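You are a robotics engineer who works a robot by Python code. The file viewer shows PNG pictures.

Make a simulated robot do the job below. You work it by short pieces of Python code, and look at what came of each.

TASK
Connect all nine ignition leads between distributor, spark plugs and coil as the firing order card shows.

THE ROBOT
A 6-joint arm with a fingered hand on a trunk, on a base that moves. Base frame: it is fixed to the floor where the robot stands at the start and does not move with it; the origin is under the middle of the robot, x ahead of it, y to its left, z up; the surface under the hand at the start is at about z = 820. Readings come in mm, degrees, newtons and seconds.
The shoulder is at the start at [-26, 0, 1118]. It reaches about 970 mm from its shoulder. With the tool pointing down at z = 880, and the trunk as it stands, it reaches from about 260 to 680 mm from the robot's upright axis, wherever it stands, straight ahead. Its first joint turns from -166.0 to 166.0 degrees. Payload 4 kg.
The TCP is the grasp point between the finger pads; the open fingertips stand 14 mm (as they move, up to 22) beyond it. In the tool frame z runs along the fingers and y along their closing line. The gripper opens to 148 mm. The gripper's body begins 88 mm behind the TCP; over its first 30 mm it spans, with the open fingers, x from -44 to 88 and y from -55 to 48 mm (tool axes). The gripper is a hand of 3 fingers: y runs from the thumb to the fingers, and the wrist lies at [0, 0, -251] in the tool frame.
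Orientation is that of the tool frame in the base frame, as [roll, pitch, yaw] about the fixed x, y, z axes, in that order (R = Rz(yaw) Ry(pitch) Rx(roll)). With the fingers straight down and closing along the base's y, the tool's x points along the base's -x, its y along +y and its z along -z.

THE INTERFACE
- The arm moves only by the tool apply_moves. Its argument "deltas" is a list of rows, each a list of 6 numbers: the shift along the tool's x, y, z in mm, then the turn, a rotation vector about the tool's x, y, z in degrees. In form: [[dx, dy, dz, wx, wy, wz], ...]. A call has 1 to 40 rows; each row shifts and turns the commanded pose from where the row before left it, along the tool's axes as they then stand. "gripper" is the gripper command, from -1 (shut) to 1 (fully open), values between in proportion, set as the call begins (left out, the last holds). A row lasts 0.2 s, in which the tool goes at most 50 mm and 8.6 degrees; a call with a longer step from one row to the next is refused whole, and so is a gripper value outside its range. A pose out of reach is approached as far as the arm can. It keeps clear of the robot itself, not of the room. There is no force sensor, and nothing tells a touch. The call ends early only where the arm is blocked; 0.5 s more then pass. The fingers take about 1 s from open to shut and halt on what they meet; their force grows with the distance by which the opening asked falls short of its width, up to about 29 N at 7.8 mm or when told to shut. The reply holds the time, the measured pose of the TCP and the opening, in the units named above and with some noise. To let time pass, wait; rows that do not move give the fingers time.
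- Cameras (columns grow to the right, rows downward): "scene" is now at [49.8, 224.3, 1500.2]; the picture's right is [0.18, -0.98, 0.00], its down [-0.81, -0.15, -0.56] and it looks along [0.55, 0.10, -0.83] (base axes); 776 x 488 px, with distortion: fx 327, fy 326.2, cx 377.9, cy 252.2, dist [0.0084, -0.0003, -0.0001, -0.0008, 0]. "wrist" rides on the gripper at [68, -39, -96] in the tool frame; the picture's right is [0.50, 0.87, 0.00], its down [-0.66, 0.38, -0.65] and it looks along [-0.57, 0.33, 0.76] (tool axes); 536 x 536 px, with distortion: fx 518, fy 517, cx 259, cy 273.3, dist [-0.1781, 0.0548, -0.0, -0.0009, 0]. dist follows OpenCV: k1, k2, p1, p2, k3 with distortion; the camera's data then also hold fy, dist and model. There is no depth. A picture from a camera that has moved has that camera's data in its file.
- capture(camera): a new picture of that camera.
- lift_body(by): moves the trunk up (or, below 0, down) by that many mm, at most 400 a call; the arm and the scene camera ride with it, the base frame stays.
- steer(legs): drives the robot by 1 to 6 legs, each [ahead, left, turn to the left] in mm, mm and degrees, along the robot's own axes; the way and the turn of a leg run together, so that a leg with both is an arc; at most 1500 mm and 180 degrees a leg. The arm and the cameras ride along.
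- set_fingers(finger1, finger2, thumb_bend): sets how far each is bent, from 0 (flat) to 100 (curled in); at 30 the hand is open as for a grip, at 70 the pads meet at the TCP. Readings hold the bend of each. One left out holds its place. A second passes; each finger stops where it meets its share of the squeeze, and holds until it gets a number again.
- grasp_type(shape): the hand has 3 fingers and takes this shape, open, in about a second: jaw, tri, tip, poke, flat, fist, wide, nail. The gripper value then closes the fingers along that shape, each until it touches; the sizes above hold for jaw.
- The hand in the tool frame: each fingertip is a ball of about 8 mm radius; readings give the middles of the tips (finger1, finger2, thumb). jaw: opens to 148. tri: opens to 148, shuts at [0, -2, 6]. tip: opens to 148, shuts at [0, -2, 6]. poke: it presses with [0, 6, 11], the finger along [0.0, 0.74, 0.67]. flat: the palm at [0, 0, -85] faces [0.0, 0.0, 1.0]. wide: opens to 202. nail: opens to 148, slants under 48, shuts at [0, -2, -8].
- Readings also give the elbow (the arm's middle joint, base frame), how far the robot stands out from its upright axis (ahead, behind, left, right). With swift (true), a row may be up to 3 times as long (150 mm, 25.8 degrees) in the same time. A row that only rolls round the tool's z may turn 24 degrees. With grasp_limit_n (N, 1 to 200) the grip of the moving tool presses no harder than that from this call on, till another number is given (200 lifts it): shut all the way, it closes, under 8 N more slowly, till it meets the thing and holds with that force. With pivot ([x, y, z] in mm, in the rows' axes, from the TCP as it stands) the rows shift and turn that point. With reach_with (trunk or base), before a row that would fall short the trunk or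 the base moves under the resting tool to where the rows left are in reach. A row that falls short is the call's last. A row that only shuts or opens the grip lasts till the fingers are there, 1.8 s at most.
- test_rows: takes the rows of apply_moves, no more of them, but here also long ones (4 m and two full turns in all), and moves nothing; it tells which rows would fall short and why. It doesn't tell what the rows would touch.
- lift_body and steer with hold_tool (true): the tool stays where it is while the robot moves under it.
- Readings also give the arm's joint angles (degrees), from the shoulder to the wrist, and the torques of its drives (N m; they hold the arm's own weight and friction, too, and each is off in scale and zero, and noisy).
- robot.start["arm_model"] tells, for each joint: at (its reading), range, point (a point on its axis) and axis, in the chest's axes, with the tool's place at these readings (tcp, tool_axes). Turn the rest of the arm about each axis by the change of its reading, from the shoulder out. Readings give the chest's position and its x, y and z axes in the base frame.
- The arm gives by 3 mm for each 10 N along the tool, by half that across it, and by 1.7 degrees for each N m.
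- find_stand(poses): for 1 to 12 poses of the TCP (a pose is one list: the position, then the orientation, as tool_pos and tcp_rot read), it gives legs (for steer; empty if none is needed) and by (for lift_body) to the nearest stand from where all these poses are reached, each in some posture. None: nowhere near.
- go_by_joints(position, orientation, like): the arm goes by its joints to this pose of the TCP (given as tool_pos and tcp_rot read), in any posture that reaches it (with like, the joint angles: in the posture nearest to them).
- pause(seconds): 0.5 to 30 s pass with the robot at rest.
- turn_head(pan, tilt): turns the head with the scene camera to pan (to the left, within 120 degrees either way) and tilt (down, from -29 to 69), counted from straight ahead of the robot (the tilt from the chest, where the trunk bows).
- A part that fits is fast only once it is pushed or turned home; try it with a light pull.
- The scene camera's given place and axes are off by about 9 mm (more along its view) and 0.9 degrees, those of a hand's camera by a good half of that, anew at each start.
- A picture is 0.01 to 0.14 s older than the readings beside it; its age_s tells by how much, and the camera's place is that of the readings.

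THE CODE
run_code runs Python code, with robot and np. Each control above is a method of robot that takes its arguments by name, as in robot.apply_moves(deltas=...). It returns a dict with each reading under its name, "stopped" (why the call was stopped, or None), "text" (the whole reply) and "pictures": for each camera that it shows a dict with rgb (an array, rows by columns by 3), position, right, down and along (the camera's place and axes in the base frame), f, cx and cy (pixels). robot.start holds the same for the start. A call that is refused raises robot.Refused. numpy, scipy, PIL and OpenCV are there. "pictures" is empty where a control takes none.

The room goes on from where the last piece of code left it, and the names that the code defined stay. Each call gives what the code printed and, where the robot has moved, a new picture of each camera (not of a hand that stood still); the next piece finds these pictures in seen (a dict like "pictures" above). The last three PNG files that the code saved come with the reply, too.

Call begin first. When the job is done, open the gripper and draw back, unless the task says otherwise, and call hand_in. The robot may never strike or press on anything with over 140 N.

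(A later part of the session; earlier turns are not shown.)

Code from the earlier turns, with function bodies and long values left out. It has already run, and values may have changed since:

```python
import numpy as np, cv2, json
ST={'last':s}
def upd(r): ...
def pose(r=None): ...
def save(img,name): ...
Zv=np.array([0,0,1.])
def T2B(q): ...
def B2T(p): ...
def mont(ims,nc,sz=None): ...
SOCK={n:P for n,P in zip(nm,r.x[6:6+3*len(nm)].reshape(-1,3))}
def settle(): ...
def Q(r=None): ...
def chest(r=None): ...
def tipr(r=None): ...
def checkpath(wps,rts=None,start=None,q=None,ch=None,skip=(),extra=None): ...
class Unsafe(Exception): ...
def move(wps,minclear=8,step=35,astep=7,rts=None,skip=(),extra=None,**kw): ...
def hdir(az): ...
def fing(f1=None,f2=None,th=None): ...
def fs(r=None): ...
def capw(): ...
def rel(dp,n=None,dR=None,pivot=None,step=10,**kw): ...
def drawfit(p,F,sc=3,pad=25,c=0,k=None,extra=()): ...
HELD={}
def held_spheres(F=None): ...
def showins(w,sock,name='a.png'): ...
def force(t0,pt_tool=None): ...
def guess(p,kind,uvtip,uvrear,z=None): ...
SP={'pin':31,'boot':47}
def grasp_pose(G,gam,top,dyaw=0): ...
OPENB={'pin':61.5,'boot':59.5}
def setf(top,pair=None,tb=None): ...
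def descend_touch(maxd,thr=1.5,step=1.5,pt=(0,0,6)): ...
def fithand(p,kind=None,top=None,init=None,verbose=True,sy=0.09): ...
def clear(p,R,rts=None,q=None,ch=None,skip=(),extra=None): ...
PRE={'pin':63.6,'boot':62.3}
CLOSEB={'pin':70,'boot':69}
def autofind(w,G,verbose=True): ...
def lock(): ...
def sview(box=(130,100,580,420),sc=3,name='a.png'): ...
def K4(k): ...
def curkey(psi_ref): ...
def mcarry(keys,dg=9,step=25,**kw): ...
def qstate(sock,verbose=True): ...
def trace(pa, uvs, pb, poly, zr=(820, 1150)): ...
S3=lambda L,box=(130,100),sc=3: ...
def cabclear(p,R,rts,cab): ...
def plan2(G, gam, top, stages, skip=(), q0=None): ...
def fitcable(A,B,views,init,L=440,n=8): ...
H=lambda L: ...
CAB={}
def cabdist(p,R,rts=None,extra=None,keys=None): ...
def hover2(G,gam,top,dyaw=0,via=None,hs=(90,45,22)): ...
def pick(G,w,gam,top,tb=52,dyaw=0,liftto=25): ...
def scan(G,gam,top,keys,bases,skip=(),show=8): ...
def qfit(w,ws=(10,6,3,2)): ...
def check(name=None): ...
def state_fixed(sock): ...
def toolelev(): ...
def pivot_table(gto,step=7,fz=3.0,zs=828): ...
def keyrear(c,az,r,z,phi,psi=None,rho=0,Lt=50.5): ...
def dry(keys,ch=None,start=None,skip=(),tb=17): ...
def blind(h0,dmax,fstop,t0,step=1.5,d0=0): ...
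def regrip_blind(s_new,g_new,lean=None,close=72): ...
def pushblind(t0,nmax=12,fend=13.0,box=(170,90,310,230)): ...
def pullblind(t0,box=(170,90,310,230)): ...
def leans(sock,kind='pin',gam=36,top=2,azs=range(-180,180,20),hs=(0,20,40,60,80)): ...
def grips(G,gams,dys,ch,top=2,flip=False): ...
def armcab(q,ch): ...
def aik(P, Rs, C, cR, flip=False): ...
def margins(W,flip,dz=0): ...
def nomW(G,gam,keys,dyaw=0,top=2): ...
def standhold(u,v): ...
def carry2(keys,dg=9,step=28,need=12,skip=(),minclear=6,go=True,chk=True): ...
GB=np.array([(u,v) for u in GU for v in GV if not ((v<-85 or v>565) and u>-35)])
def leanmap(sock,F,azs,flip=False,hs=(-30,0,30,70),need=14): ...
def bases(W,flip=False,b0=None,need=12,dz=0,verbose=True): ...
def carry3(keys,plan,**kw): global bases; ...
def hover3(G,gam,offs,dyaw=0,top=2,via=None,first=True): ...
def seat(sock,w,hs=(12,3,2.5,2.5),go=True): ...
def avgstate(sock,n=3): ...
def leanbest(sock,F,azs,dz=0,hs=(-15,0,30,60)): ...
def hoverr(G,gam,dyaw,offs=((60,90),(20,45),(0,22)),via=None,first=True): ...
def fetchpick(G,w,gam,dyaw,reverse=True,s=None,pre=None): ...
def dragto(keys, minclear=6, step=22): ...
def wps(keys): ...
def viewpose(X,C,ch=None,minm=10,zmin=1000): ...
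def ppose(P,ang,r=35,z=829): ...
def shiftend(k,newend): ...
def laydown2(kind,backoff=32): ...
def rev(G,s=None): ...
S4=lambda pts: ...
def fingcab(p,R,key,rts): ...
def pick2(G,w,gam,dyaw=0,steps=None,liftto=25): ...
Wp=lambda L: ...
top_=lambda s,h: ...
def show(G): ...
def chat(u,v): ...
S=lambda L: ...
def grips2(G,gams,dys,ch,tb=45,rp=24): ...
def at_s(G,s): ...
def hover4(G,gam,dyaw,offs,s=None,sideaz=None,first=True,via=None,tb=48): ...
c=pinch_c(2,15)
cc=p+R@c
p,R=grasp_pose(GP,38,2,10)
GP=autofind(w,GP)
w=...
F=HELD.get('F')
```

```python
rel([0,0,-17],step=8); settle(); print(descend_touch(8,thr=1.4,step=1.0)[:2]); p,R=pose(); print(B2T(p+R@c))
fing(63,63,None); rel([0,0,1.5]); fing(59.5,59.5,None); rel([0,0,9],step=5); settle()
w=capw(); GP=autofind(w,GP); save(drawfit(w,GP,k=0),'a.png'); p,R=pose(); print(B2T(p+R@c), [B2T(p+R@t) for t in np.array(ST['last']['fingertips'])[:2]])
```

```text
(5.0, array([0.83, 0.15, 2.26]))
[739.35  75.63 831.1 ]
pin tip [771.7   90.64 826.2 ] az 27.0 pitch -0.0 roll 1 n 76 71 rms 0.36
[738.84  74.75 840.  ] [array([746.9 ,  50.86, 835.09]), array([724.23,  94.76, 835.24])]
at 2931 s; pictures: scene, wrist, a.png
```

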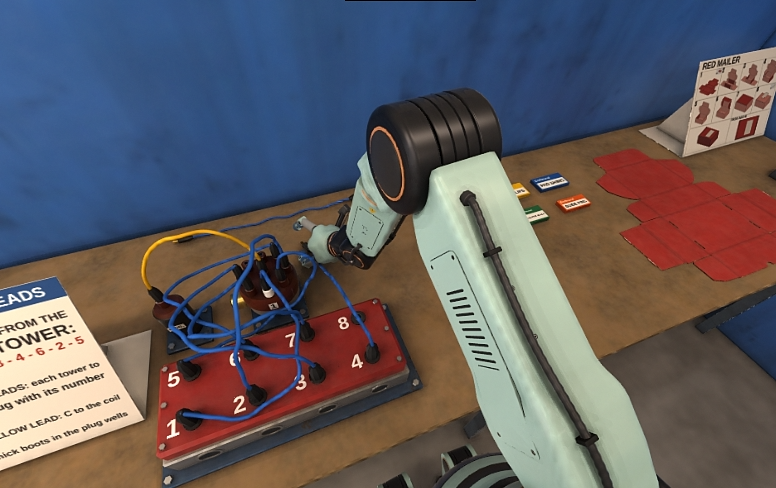

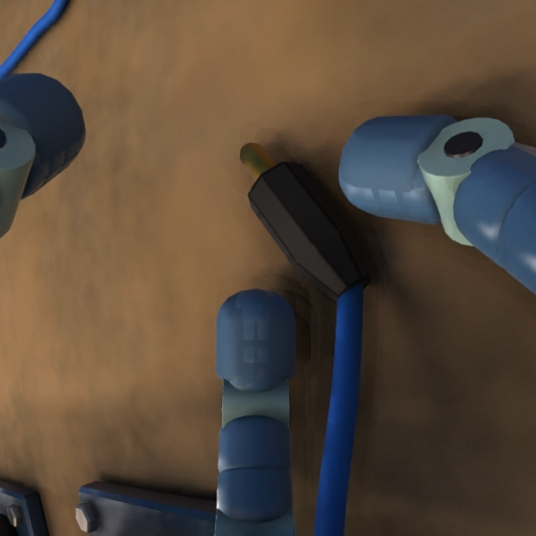

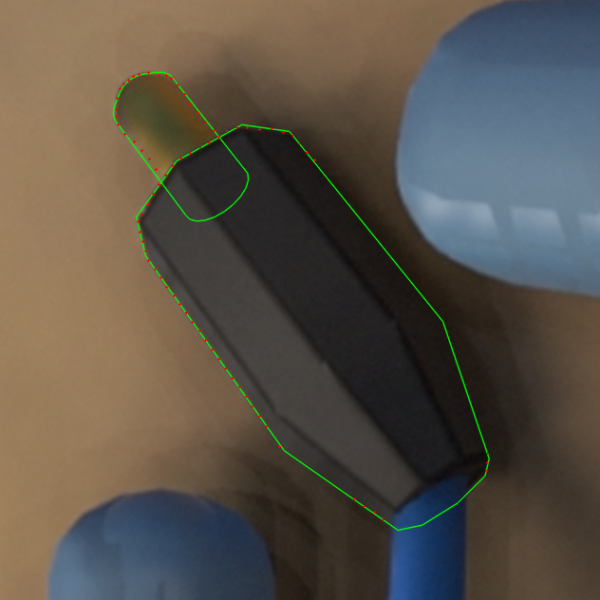

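```python
def pick3(G,w,gam,dyaw=0,liftto=22,steps=((65,1.0),(66.3,0.5),(68,0),(70,0))):
    kind=G['kind']; top=2; p,R=grasp_pose(G,gam,top,dyaw); setf(top,OPENB[kind],None)
    dR=R@w['cR'].T; d=p-w['cp']; c=checkpath([(pose()[0]+d,R)],skip=('table',)); print(c['clear']); assert c['clear'][0]>-1,c
    h0=6.5; rel(d+Zv*max(h0,-d[2]-6),dR=dR); rel(Zv*(h0-max(h0,-d[2]-6)),step=5); settle()
    fing(PRE[kind],PRE[kind],None); rel([0,0,-1]); settle()
    dd,Fo,t0=descend_touch(14,thr=1.7,step=1.0); p,R=pose(); print('touch after',dd,Fo,tipr(),'tips z',(np.array(ST['last']['fingertips'])@R.T+p)[:2,2])
    if dd is None: raise Unsafe('no touch')
    HELD.clear(); HELD.update(kind=kind,top=top,s=SP[kind]+1,g=gam-2); ims=[capw()['rgb']]
    for b,dz in steps:
        fing(b,b,None); settle(); Fo=force(t0,(0,0,6))
        if dz and Fo[2]<2.5: rel([0,0,-dz]); settle()
        print('F %.1f'%Fo[2],end=' '); fs(); ims.append(capw()['rgb']); r=tipr(); save(mont(ims,len(ims),(400,400)),'a.png')
        if abs(r[0]-r[1])>7: print('UNEVEN'); return None
    rel([0,0,6],n=3); rel([0,0,liftto-6],step=8); settle(); fs(); b=72 if kind=='pin' else 70.5; fing(b,b,None); settle(); fs()
    w=capw(); HELD['F']=fithand(w); return w
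w=pick3(GP,w,38,0); F=HELD.get('F'); print(F and (F['g'],F['s'],F['inl'],F['n']))
```

```text
(20.1, 'distbase', 12)
touch after 7.0 [1.93 0.3  2.45] [21.83 20.58 47.8 ] tips z [828.65 828.69]
F 3.2 bend [65.0, 64.0, 48.0] r [17.98 19.63 47.8 ] z [4.9 5.6 6.8] side [ 2.55 -0.79  0.1 ] gap 47.0
F 0.0 bend [66.0, 64.0, 48.0] r [14.79 18.12 47.8 ] z [6.  6.4 6.8] side [-0.57  1.22  0.1 ] gap 41.7
F 0.6 bend [69.0, 64.0, 48.0] r [11.24 17.62 47.8 ] z [3.7 9.7 6.8] side [-1.53  5.67  0.1 ] gap 38.3
F 1.8 bend [68.0, 65.0, 48.0] r [11.62 15.77 47.8 ] z [4.7 9.5 6.8] side [-2.67  0.68  0.1 ] gap 38.4
bend [77.0, 63.0, 48.0] r [-3.71 17.64 47.8 ] z [-3.5  9.8  6.8] side [ -3.63 -10.95   0.1 ] gap 29.6
bend [69.0, 72.0, 48.0] r [10.19  5.61 47.8 ] z [6.3 3.7 6.8] side [ 7.86 14.09  0.1 ] gap 44.9
in hand: tip [ 12.08 -13.67  28.17] gam 28.7 yaw 26.9 s 31.6 off [-0.47 -2.4 ] n 84 73 rms 0.53
(28.66307895165132, 31.566504235332907, 73, 84)
at 2956 s; pictures: scene, wrist, a.png
```

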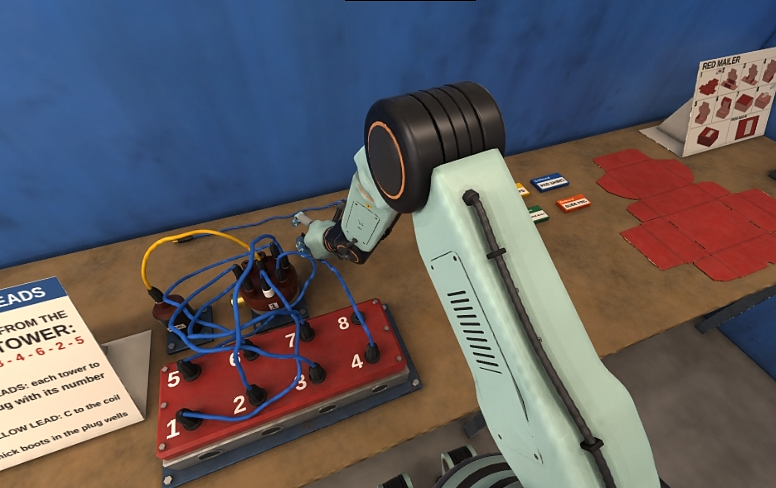

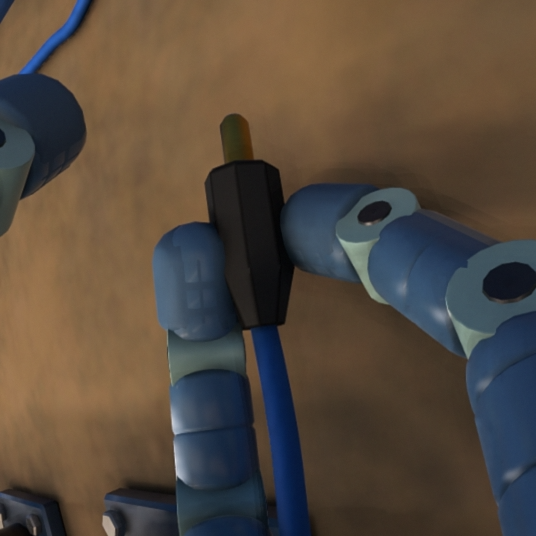

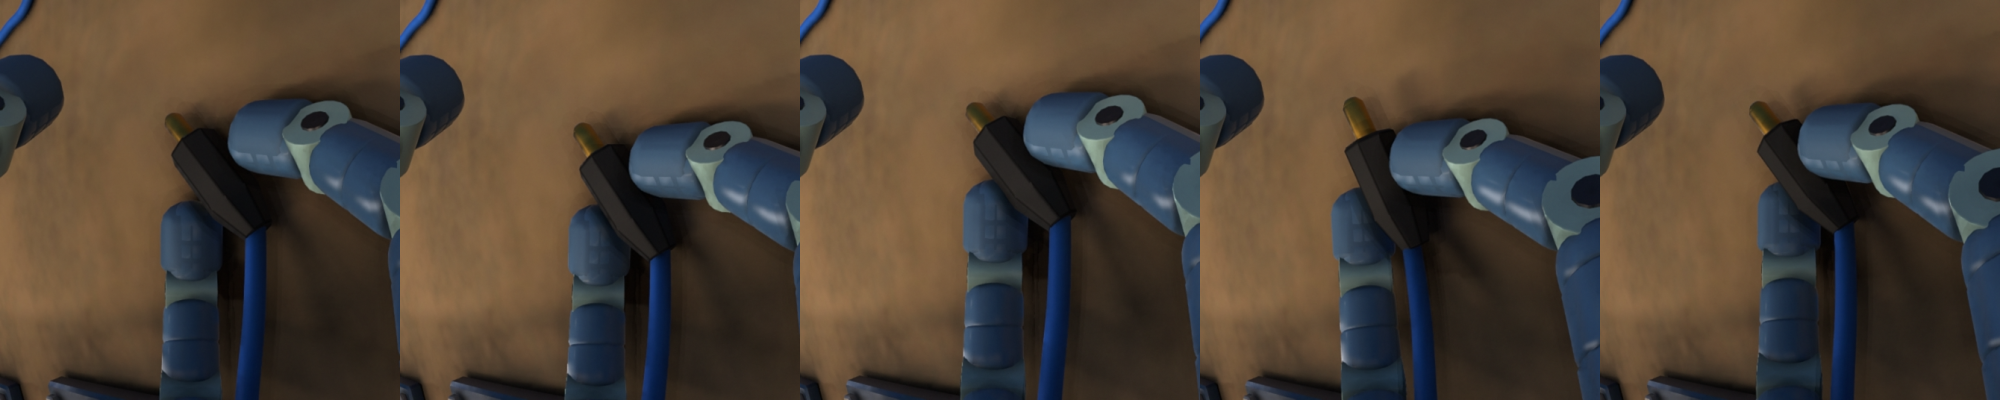

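```python
ims=[]
for k in range(4):
    upd(robot.pause(seconds=0.5)); fs(); ims.append(capw()['rgb'])
save(mont(ims,4,(400,400)),'b.png')
rel([0,0,-15],step=8); settle(); print(descend_touch(10,thr=1.4,step=1.0)[:2]); p,R=pose(); print(B2T(p+R@c))
fing(64,64,None); rel([0,0,1.5]); fing(59.5,59.5,None); rel([0,0,9],step=5); settle()
w=capw(); GP=autofind(w,dict(GP,a=hdir(10),tip=GP['tip']+T2B([0,-6,0]))); save(drawfit(w,GP,k=0),'a.png')
```

```text
bend [69.0, 72.0, 48.0] r [10.19  5.61 47.8 ] z [6.3 3.7 6.8] side [ 7.86 14.09  0.1 ] gap 44.9
bend [69.0, 72.0, 48.0] r [10.19  5.61 47.8 ] z [6.3 3.7 6.8] side [ 7.86 14.09  0.1 ] gap 44.9
bend [69.0, 72.0, 48.0] r [10.19  5.61 47.8 ] z [6.3 3.7 6.8] side [ 7.86 14.09  0.1 ] gap 44.9
bend [69.0, 72.0, 48.0] r [10.19  5.61 47.8 ] z [6.3 3.7 6.8] side [ 7.86 14.09  0.1 ] gap 44.9
(6.0, array([-0.43, -0.72,  2.18]))
[742.63  77.38 830.3 ]
pin tip [726.8   73.71 826.06] az 55.6 pitch -1.0 roll 8 n 23 13 rms 1.22
at 2971 s; pictures: scene, wrist, b.png, a.png
```

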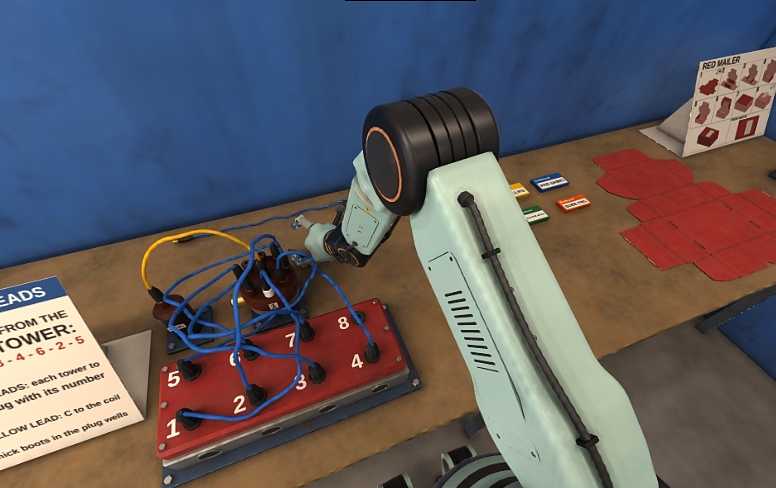

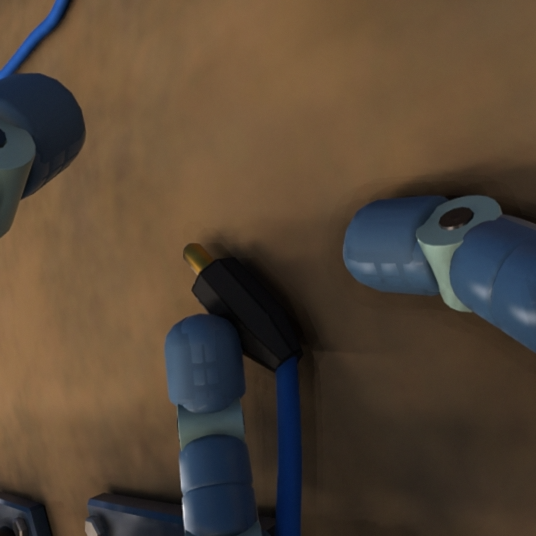

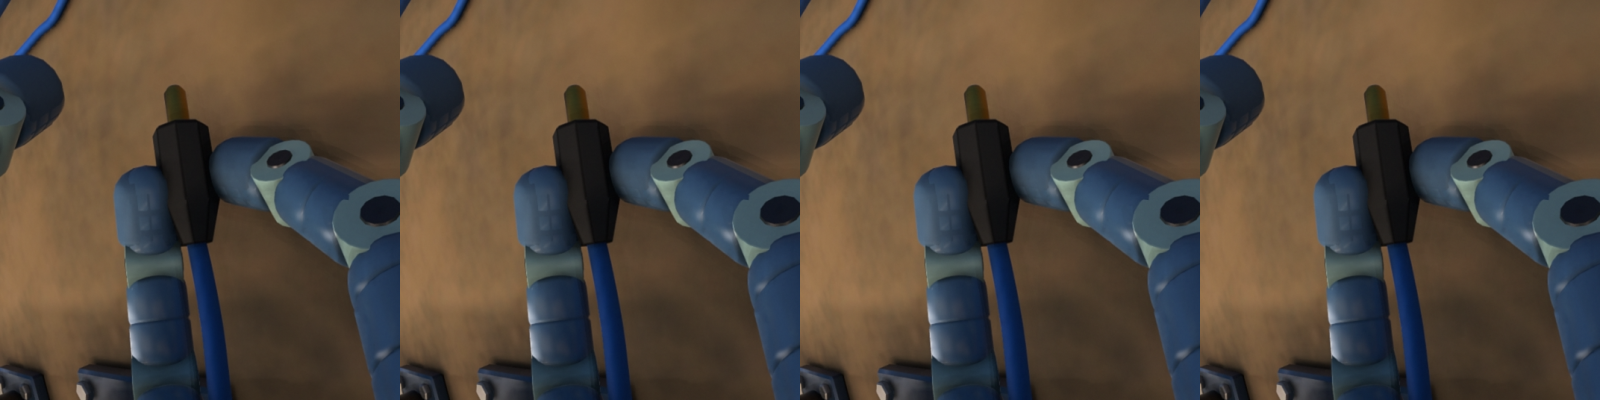

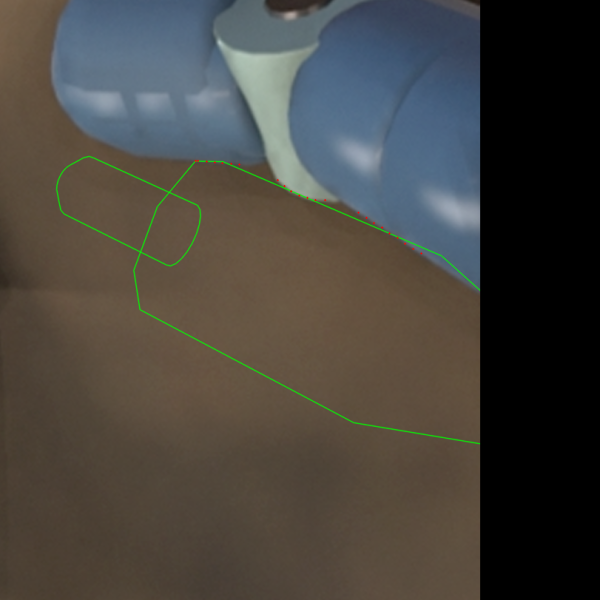

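```python
fs(); print(ST['last']['fingertips']); print({k:v for k,v in ST['last'].items() if k not in ('pictures','text')})
rel([0,0,30],step=8); settle(); fs()
for k in range(3):
    upd(robot.pause(seconds=0.5)); fs()
```

```text
bend [62.0, 55.0, 48.0] r [24.12 36.8  47.8 ] z [2.8 5.1 6.8] side [15.98 13.86  0.1 ] gap 60.4
[[12.9, 25.9, 2.8], [-38.8, 6.4, 5.1], [0.1, -47.8, 6.8]]
{'stopped': None, 'time': 2970.6, 'tool_pos': [704.7, 247.6, 851.4], 'tcp_rot': [-128.0, 0.0, -49.9], 'finger_gap': 60.4, 'shape': 'fingers', 'bend': [62.0, 55.0, 48.0], 'fingertips': [[12.9, 25.9, 2.8], [-38.8, 6.4, 5.1], [0.1, -47.8, 6.8]], 'joint angles': [-6.5, 45.2, 0.0, 104.3, 149.3, 31.3, 13.2], 'joint torques': [0.75, -19.12, -0.14, -4.47, 0.05, 0.54, -0.06], 'elbow': [397.6, 60.9, 1308.5], 'trunk travel left (down, up)': [-267.0, 49.0], 'robot x, y, heading': [122.1, -40.0, 13.1], 'stands out': [681.0, 283.0, 353.0, 260.0], 'chest position': [65.4, -54.8, 1120.7], 'chest axes': [[0.9636, 0.2279, -0.1397], [-0.2301, 0.9732, 0.0], [0.1359, 0.0321, 0.9902]], 'head pan, tilt': [-20.0, 52.0]}
bend [59.0, 55.0, 48.0] r [28.42 35.67 47.8 ] z [6.5 5.5 6.8] side [ 1.03 12.62  0.1 ] gap 52.7
bend [59.0, 55.0, 48.0] r [28.42 35.67 47.8 ] z [6.5 5.5 6.8] side [ 1.03 12.62  0.1 ] gap 52.7
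bend [59.0, 55.0, 48.0] r [28.42 35.67 47.8 ] z [6.5 5.5 6.8] side [ 1.03 12.62  0.1 ] gap 52.7
bend [59.0, 55.0, 48.0] r [28.42 35.67 47.8 ] z [6.5 5.5 6.8] side [ 1.03 12.62  0.1 ] gap 52.7
at 2974 s; pictures: scene, wrist
```

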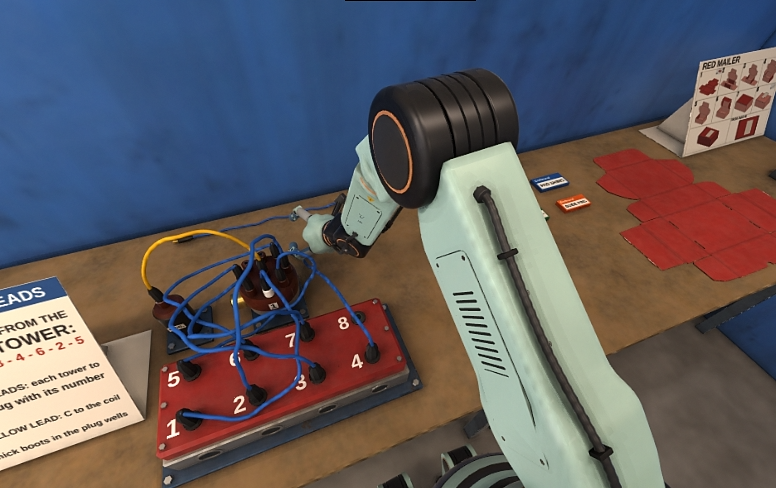

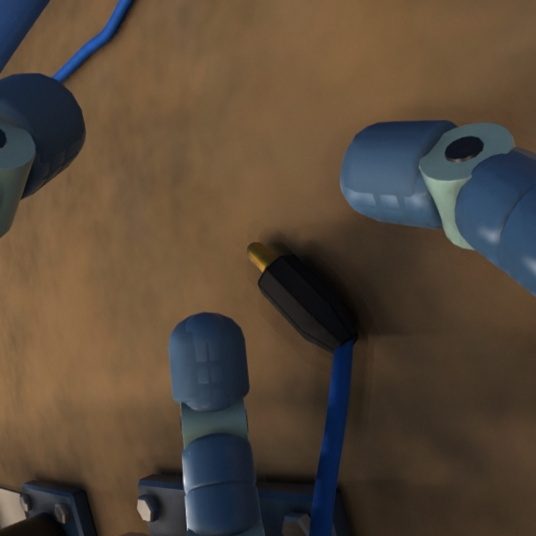

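```python
for b in (52,59):
    fing(b,b,None); settle(); fs()
```

```text
bend [52.0, 52.0, 48.0] r [41.77 41.99 47.8 ] z [6.  6.3 6.8] side [-0.45 -0.93  0.1 ] gap 62.5
bend [59.0, 59.0, 48.0] r [28.22 28.8  47.8 ] z [6.1 5.8 6.8] side [-0.13  0.12  0.1 ] gap 52.8
at 2977 s; pictures: scene, wrist
```

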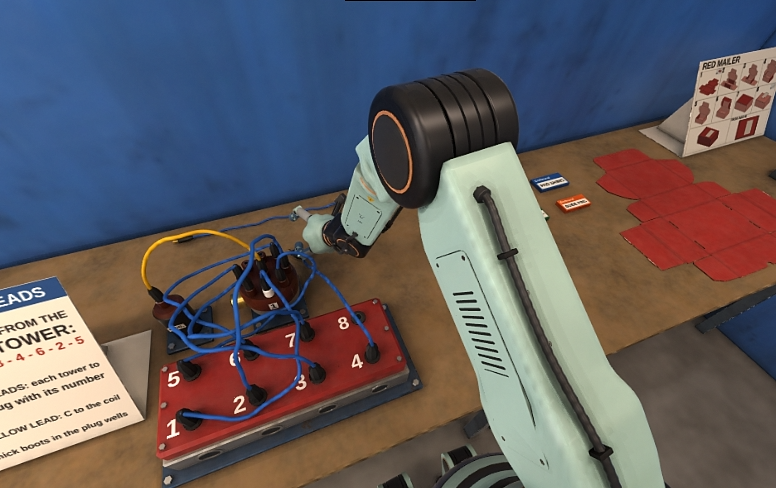

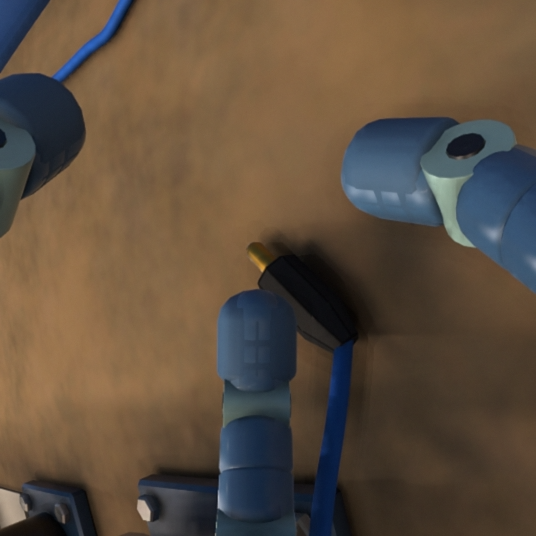

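```python
w=capw(); GP=autofind(w,guess(w,'pin',(251,246),(347,341))); print(show(GP))
GP,w=hover4(GP,38,0,[(0,18)],sideaz=0,first=False); print(show(GP))
```

```text
pin tip [755.51 128.16 825.81] az 36.2 pitch -0.1 roll 1 n 50 46 rms 0.47
('pin', array([756., 128., 826.]), 36)
  cab {4: (-10, 12)} (14.7, 'dist', 12)
pin tip [756.5  128.27 826.68] az 36.2 pitch -0.1 roll -1 n 72 70 rms 0.31
('pin', array([757., 128., 827.]), 36)
at 2979 s; pictures: scene, wrist, a.png
```

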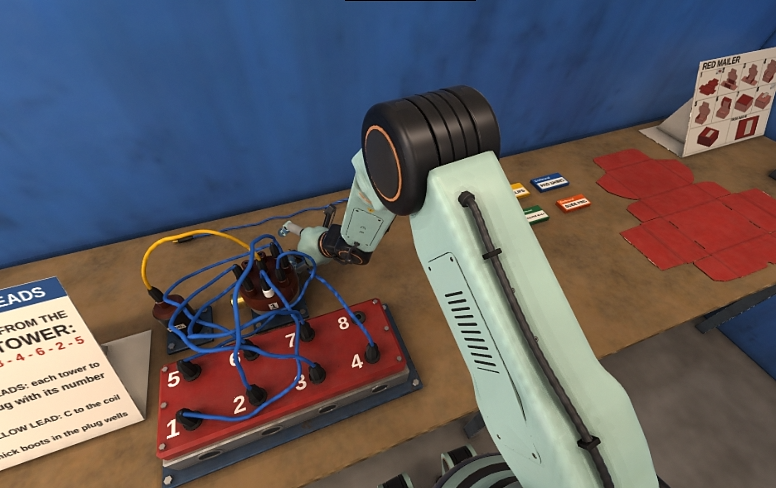

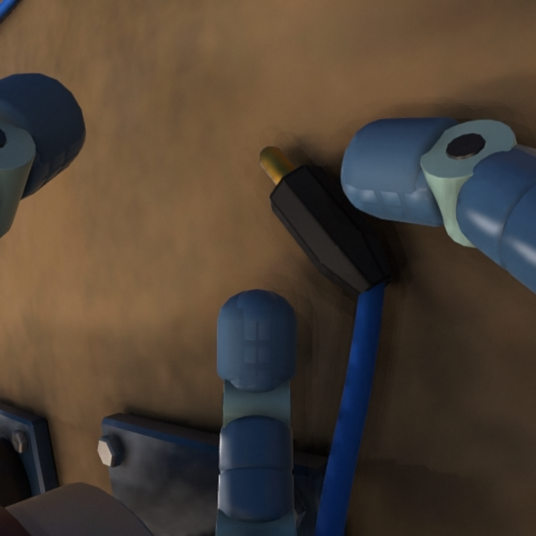

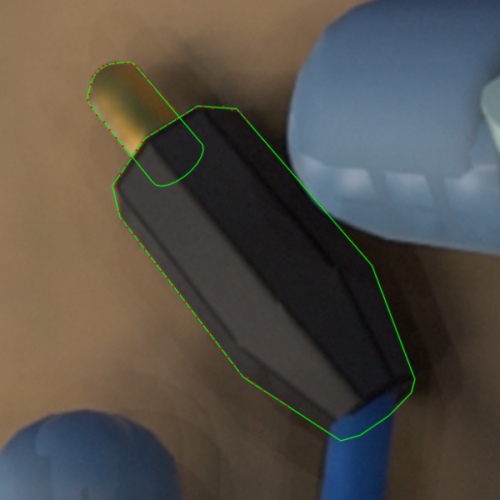

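```python
grips2(GP,(38,41,44),(0,4),chest(),tb=48,rp=21)
```

```text
0 38 [ -7.  47. 103. 137.  33.  18.] (1.1, 'distbase', 12) {4: (-6, 10)} arm (14, '4')
0 41 [ -7.  46. 102. 134.  29.  22.] (3.4, 'distbase', 12) {5: (23, 40), 4: (-8, 11)} arm (19, '4')
0 44 [ -8.  46. 100. 129.  25.  27.] (5.7, 'distbase', 12) {5: (20, 40), 4: (-10, 12)} arm (20, '5')
4 38 [ -6.  48. 101. 129.  34.  22.] (3.4, 'distbase', 12) {4: (-4, 10)} arm (27, '4')
4 41 [ -6.  47. 100. 125.  30.  27.] (5.2, 'distbase', 12) {4: (-5, 12)} arm (30, '4')
4 44 [ -7.  46.  99. 120.  26.  32.] (7.1, 'distbase', 12) {4: (-7, 12)} arm (31, '5')
at 2979 s; pictures: none, as the robot has not moved
```

```python
def pick4(G,w,gam,dyaw=0,liftto=22):
    kind=G['kind']; top=2; p,R=grasp_pose(G,gam,top,dyaw); setf(top,OPENB[kind],None)
    dR=R@w['cR'].T; d=p-w['cp']; c=checkpath([(pose()[0]+d,R)],skip=('table',)); print(c['clear']); assert c['clear'][0]>-1,c
    h0=6.5; rel(d+Zv*max(h0,-d[2]-6),dR=dR); rel(Zv*(h0-max(h0,-d[2]-6)),step=5); settle()
    fing(PRE[kind],PRE[kind],None); rel([0,0,-1]); settle()
    dd,Fo,t0=descend_touch(14,thr=1.7,step=1.0); p,R=pose(); print('touch after',dd,Fo,tipr(),'tips z',(np.array(ST['last']['fingertips'])@R.T+p)[:2,2])
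    if dd is None: raise Unsafe('no touch')
    ims=[capw()['rgb']]; rel([0,0,float(min(0.5,(Fo[2]-1)/2.2))]); settle()
    fing(CLOSEB[kind],CLOSEB[kind],None); settle(); fs(); ims.append(capw()['rgb'])
    HELD.clear(); HELD.update(kind=kind,top=top,s=SP[kind]+1,g=gam-2)
    rel([0,0,6],n=3); settle(); fs(); ims.append(capw()['rgb']); save(mont(ims,3,(500,500)),'a.png')
pick4(GP,w,40,1)
```

```text
(2.2, 'distbase', 12)
touch after 6.0 [-0.58 -0.07  3.11] [20.5  20.06 47.8 ] tips z [830.19 830.14]
bend [64.0, 65.0, 48.0] r [17.35 15.65 47.8 ] z [6.1 7.9 6.8] side [-0.55 -0.31  0.1 ] gap 43.5
bend [65.0, 64.0, 48.0] r [17.35 18.19 47.8 ] z [6.1 8.3 6.8] side [-0.55 -2.31  0.1 ] gap 43.4
at 2995 s; pictures: scene, wrist, a.png
```

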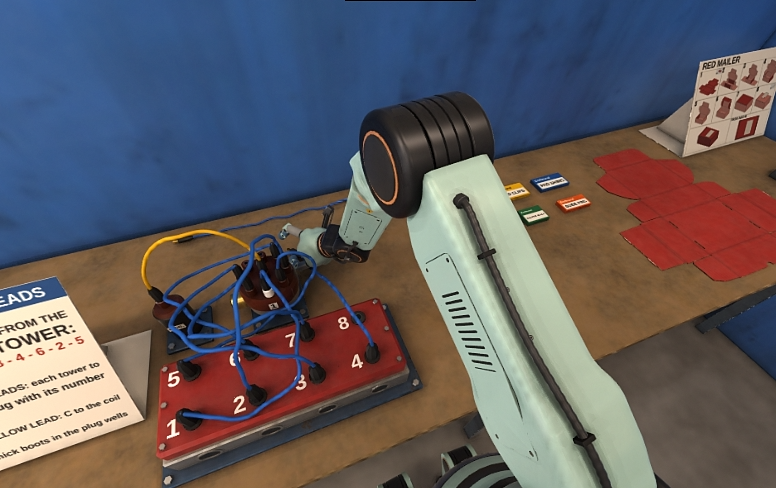

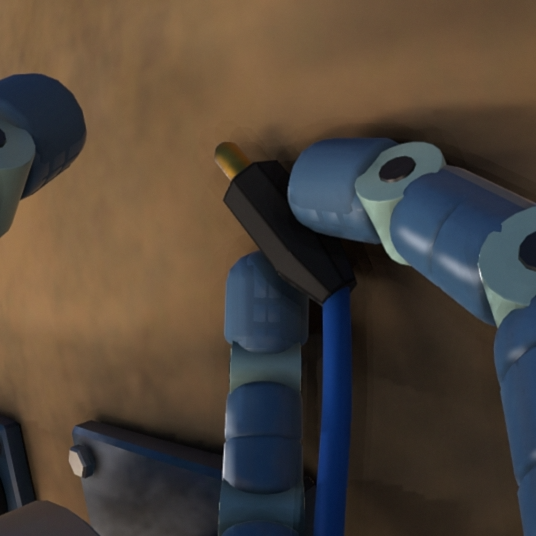

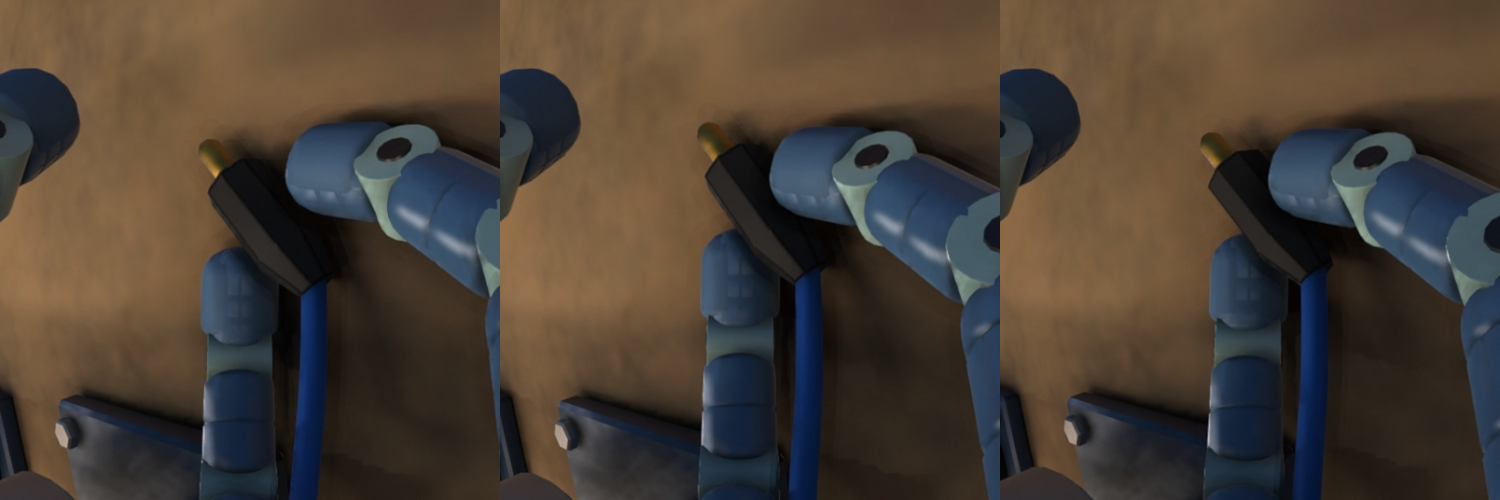

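```python
rel(Zv*12+hdir(-50)*10,step=6); settle(); fs(); w=capw(); HELD['F']=fithand(w); save(drawfit(HELD['F']['q'],HELD['F'],k=0) if 'q' in HELD['F'] else w['rgb'],'a.png')
```

```text
bend [65.0, 64.0, 48.0] r [17.35 18.19 47.8 ] z [6.1 8.3 6.8] side [-0.55 -2.31  0.1 ] gap 43.4
in hand: tip [ -0.31 -10.54  36.42] gam 38.6 yaw -1.2 s 35.4 off [-0.2   2.43] n 87 82 rms 0.41
at 2996 s; pictures: scene, wrist, a.png
```

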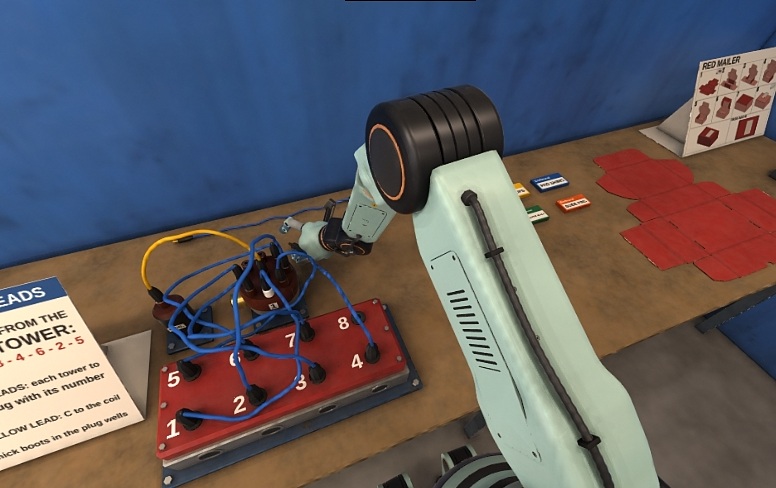

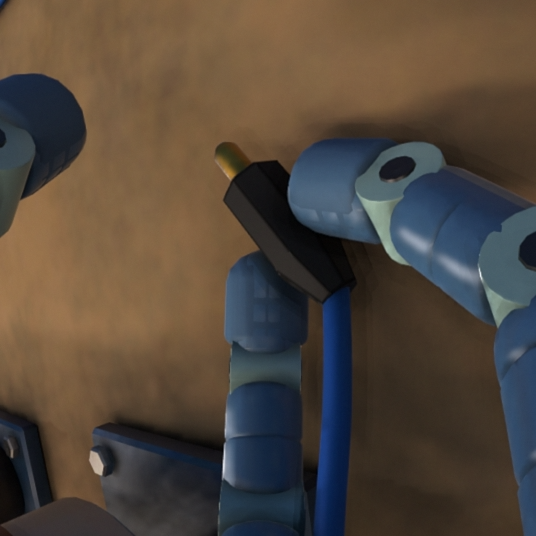

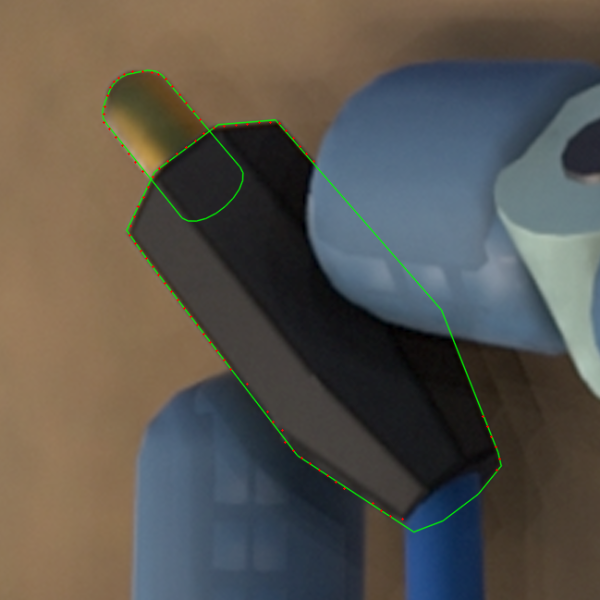

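```python
fing(72,72,None); settle(); fs(); w=capw(); HELD['F']=fithand(w); save(drawfit(HELD['F']['q'],HELD['F'],k=0),'a.png')
```

```text
bend [66.0, 66.0, 48.0] r [15.07 14.74 47.8 ] z [8.  7.9 6.8] side [-3.5   1.47  0.1 ] gap 38.6
in hand: tip [ -1.44 -16.75  35.09] gam 41.1 yaw -3.1 s 35.0 off [-0.27  1.19] n 84 79 rms 0.38
at 2998 s; pictures: scene, wrist, a.png
```

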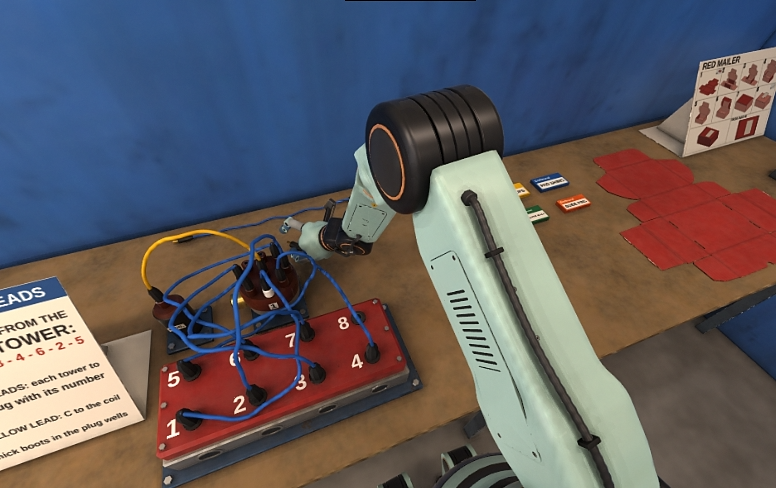

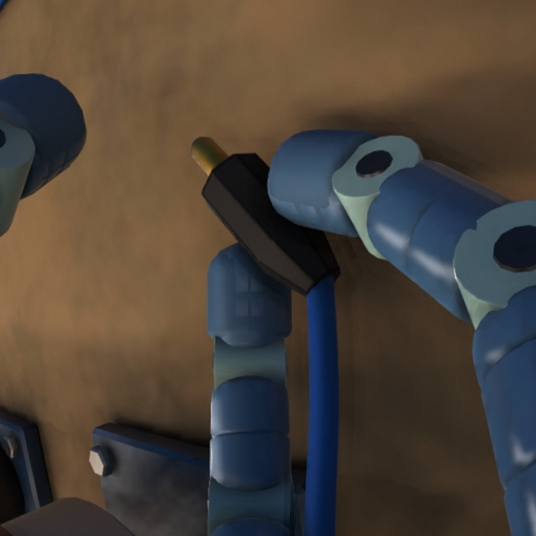

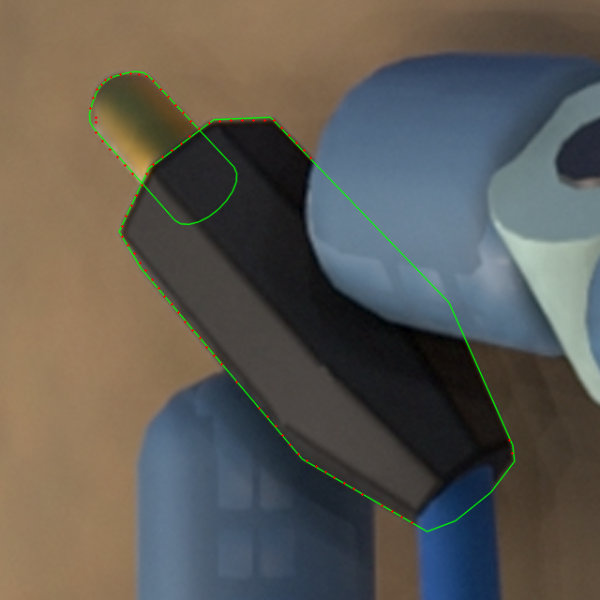

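```python
lock(); F=HELD['F']; print(F['g'],F['s'],curkey(37)); CAB4=CAB.pop(4)
leanbest('t4',F,(40,50,55,60,70,80),hs=(-15,0,15))
for lean in (55,65):
    keys=[((765,115,900),37,15,0),((735,130,965),40,55,0),((700,160,975),42,90,lean-42),((668,185,958),42,90,lean-42)]
    W,ends=wps(keys); m,q=margins(W,False); print(ends)
    for v in (-80,40,160,280,400,480,520):
        j=int(np.argmin(np.linalg.norm(GB-(120,v),axis=1))); print(GB[j],m[j,::2].round(0).astype(int),q[j,-1].round(0))
```

```text
thumb 67.5
anchored: tip moved [-0.06  0.1   0.04] gam 41.1 51 50 rms 0.40
41.08785571222843 34.9734723908356 (array([767.64, 126.86, 848.11]), 40.31131571586601, -0.9809753659753611, 3.712716354389613)
40 (13.5, 'in_t6', 0) {6: (-5, 8)} [(11, [120.0, 400.0], [9.0, 59.0, 39.0, -29.0, 102.0, 137.0]), (11, [120.0, 400.0], [9.0, 59.0, 39.0, 151.0, -102.0, -43.0])]
50 (14.7, 't8', 16) {6: (-4, 8)} [(21, [120.0, 480.0], [14.0, 56.0, 45.0, -34.0, 91.0, 126.0]), (18, [120.0, 480.0], [14.0, 56.0, 45.0, 146.0, -91.0, -54.0])]
55 (13.4, 't8', 16) {6: (-3, 8)} [(27, [120.0, 480.0], [13.0, 53.0, 52.0, -36.0, 85.0, 125.0]), (20, [120.0, 520.0], [17.0, 56.0, 47.0, 143.0, -85.0, -59.0])]
60 (12.1, 't8', 16) {6: (-2, 8)} [(33, [120.0, 520.0], [16.0, 52.0, 54.0, -38.0, 80.0, 120.0]), (22, [120.0, 560.0], [20.0, 55.0, 49.0, 142.0, -80.0, -64.0])]
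70 (8.8, 't8', 17) {6: (-2, 8)} [(44, [120.0, 560.0], [19.0, 49.0, 62.0, -42.0, 69.0, 113.0]), (25, [120.0, 520.0], [16.0, 46.0, 66.0, 138.0, -70.0, -63.0])]
80 (5.3, 't8', 17) {6: (-5, 17)} [(53, [120.0, 520.0], [16.0, 41.0, 76.0, -46.0, 60.0, 115.0]), (29, [120.0, 480.0], [12.0, 40.0, 79.0, 134.0, -61.0, -61.0])]
[4, 11, 19, 22]
[120. -80.] [  23   12   11   24   12    8    2  -34  -67  -96 -103  -90] [-32.  72.  12. -23. 126. 155.]
[120.  40.] [ 30  21  19  28  26  19  17  11 -16 -40 -41 -24] [-24.  72.  12. -27. 123. 146.]
[120. 160.] [36 29 28 34 40 31 27 24 14 -3  0  9] [-14.  57.  41. -28. 106. 144.]
[120. 280.] [43 39 39 43 51 42 33 27 19 10 13 18] [ -4.  52.  51. -31.  97. 138.]
[120. 400.] [53 50 52 54 39 16  3  2  0 -1 14 23] [  6.  52.  50. -34.  92. 129.]
[120. 480.] [ 20  20  11   3 -10 -27 -33 -29 -25 -21  -3  24] [ 13.  56.  44. -36.  91. 122.]
[120. 520.] [-14 -14 -22 -27 -37 -51 -55 -48 -42 -35 -15  16] [ 16.  59.  37. -36.  91. 118.]
[4, 11, 21, 24]
[120. -80.] [ 23  12  11  24  12   8   7 -19 -43 -64 -83 -85 -73] [-34.  73.  12. -29. 123. 146.]
[120.  40.] [ 30  21  19  28  26  19  17  19   7  -8 -22 -19  -3] [-26.  68.  20. -31. 116. 140.]
[120. 160.] [36 29 28 34 40 31 27 28 24 19 13 13 17] [-16.  52.  52. -32.  98. 140.]
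[120. 280.] [43 39 39 43 51 42 35 32 29 25 22 23 26] [ -6.  47.  62. -35.  89. 135.]
[120. 400.] [53 50 52 54 39 16  7 12 17 23 27 29 33] [  5.  46.  62. -38.  82. 126.]
[120. 480.] [ 20  20  11   3 -10 -27 -30 -20 -10   0  11  30  35] [ 12.  49.  57. -39.  80. 120.]
[120. 520.] [-14 -14 -22 -27 -37 -51 -52 -40 -27 -15  -2  20  36] [ 15.  51.  54. -39.  79. 116.]
at 2999 s; pictures: scene, wrist
```

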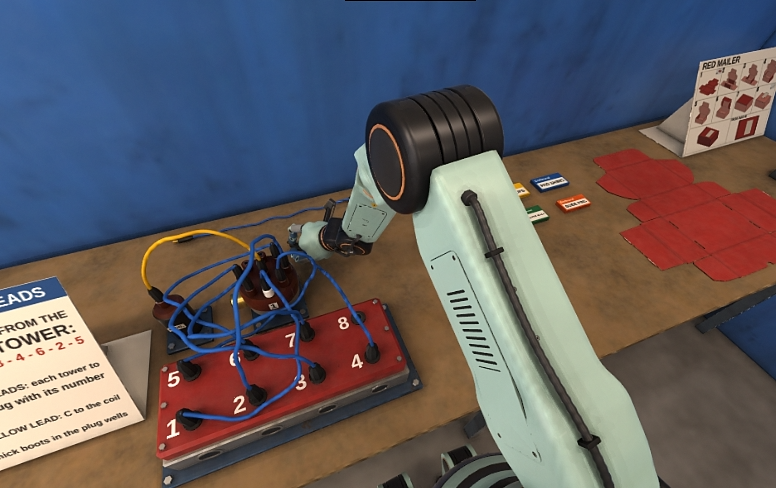

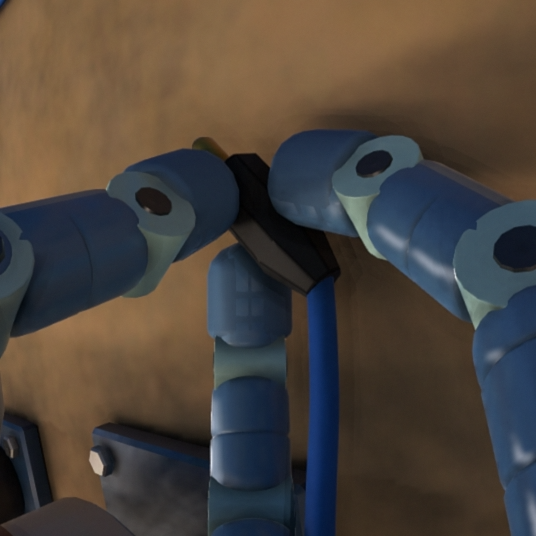

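```python
keys=[((770,112,900),40,15,0),((740,125,965),42,55,3),((705,160,972),42,90,22),((672,186,962),42,90,22)]
W,ends=wps(keys); m,q=margins(W,False); print(ends)
for v in (-80,0,40,80,160,280,320,400):
    j=int(np.argmin(np.linalg.norm(GB-(120,v),axis=1))); print(GB[j],m[j,::2].round(0).astype(int),[armcab(x,chat(*GB[j]))[0] for x in q[j,::2]])
rts=tipr(); print([(min(cabdist(a,b,rts,held_spheres()).items(),key=lambda x:x[1]),clear(a,b,rts,extra=held_spheres())[:2]) for a,b in W[::2]+W[-1:]])
```

```text
[4, 11, 20, 22]
[120. -80.] [ 23  13  14  27  16  12   6 -23 -50 -75 -98 -80] [37, 62, 100, 109, 120, 115, 75, 23, 3, -16, -35, -43]
[120.   0.] [ 28  19  19  28  25  19  17  10 -13 -35 -54 -31] [37, 62, 100, 107, 116, 115, 91, 52, -13, -28, -41, -45]
[120.  40.] [ 30  22  22  30  30  22  20  22   2 -18 -35 -10] [37, 62, 98, 104, 114, 113, 94, 65, 19, -33, -42, -42]
[120.  80.] [ 32  25  25  31  35  26  24  24  14  -3 -18   5] [37, 62, 96, 101, 110, 111, 96, 74, 44, -11, -41, 20]
[120. 160.] [36 31 31 36 43 34 31 30 23 16  8 15] [37, 62, 88, 93, 102, 105, 97, 85, 71, 52, 30, 56]
[120. 280.] [43 40 42 45 52 45 37 33 28 24 19 25] [32, 50, 62, 71, 84, 92, 93, 94, 88, 74, 61, 70]
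[120. 320.] [46 44 46 48 54 43 36 32 29 25 21 27] [29, 37, 50, 61, 75, 85, 89, 95, 85, 74, 64, 74]
[120. 400.] [53 52 53 47 34 16  9 14 17 21 24 31] [0, 6, 17, 33, 52, 63, 72, 80, 74, 70, 65, 77]
[((5, (37, 40)), (19.2, 'table')), ((6, (56, 30)), (36.6, 'dist')), ((6, (63, 30)), (43.9, 'dist')), ((6, (49, 12)), (42.5, 'in_t6')), ((6, (44, 12)), (38.2, 'in_t6')), ((6, (53, 12)), (48.6, 'in_t6')), ((6, (58, 10)), (52.8, 'in_t6')), ((6, (54, 10)), (49.2, 'in_t6')), ((6, (52, 9)), (47.4, 'in_t6')), ((6, (48, 9)), (46.1, 'in_t6')), ((6, (46, 8)), (46.0, 'in_t6')), ((6, (14, 46)), (13.1, 't4')), ((6, (14, 46)), (13.1, 't4'))]
at 2999 s; pictures: none, as the robot has not moved
```

```python
ok=carry3(keys[:3],[(0,5,(110.,-67.)),(4,21,(120.,300.))]); print(ok, curkey(42))
w=qstate('t4'); save(showins(w,'t4',None),'a.png')
```

```text
base [120. 289.] tool moved [  0.2 -10.2  -0.4] None
  gam 40.7 yaw -3.6 s 34.6 off 2.4 47 50 side [-4.8  1.5 -0.1] r [13.3 14.7 14.3]
  gam 39.7 yaw -3.9 s 34.7 off 2.1 31 36 side [-4.8  1.5 -0.1] r [13.3 14.7 14.3]
  gam 40.0 yaw -3.9 s 34.7 off 2.1 37 39 side [-4.8  1.5 -0.1] r [13.3 14.7 14.3]
True (array([704.73, 161.23, 973.06]), 42, 88.7905552883271, 21.756416207005515)
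g 40.0 yaw -3.9 s 34.7 off 2.1 36 38 e [ 53.09 -20.25  16.69] tilt [-1.13 -0.36] rings 0 cpu 1.0 0.0
at 3012 s; pictures: scene, wrist, b.png, a.png
```

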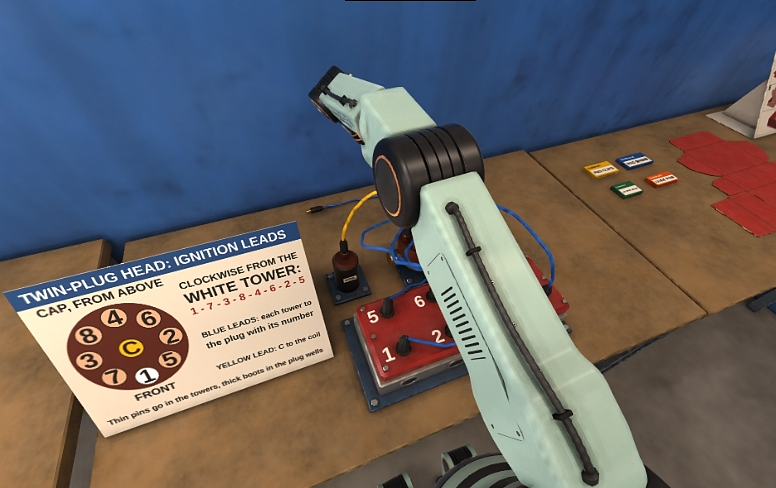

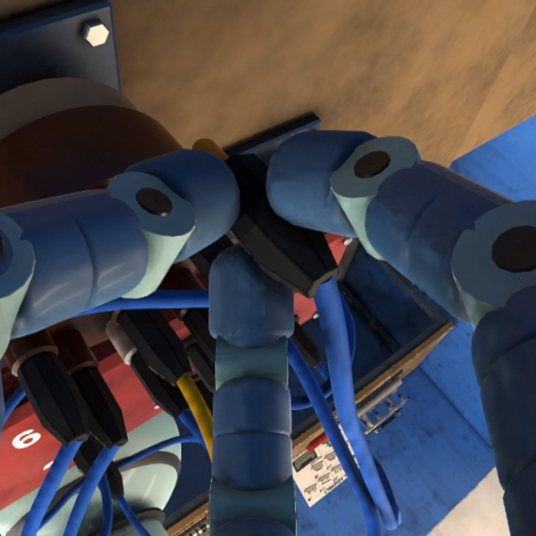

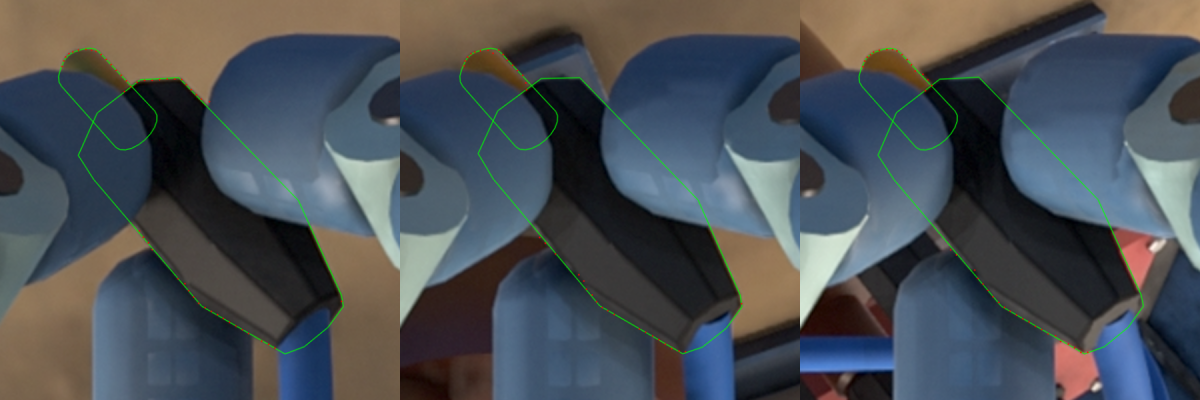

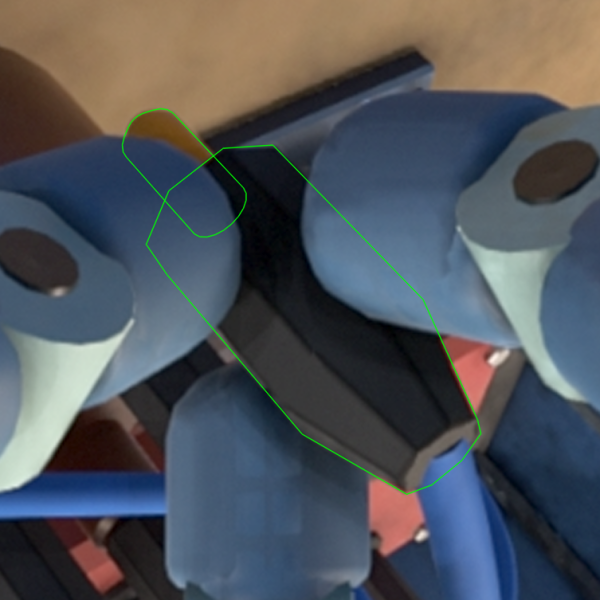

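```python
F=HELD['F']; t4=B2T(SOCK['t4'])
def tipgo(uvz,step=8):
    p,R=pose(); d=T2B(uvz)-(p+R@HELD['F']['tip']); move([(p+d,R)],step=step,extra=held_spheres(),minclear=1,skip=('t4','t8')); settle()
tipgo((690,175,988)); tipgo((660,181,988)); w=qstate('t4'); print(B2T(w['cp']-pose()[0])); save(showins(w,'t4',None),'a.png')
```

```text
g 39.9 yaw -3.6 s 34.7 off 2.2 36 38 e [ 8.4  -0.39 32.52] tilt [-0.98 -0.44] rings 1 cpu 1.3 0.1
[-1.03 -1.04 -1.05]
at 3015 s; pictures: scene, wrist, a.png
```

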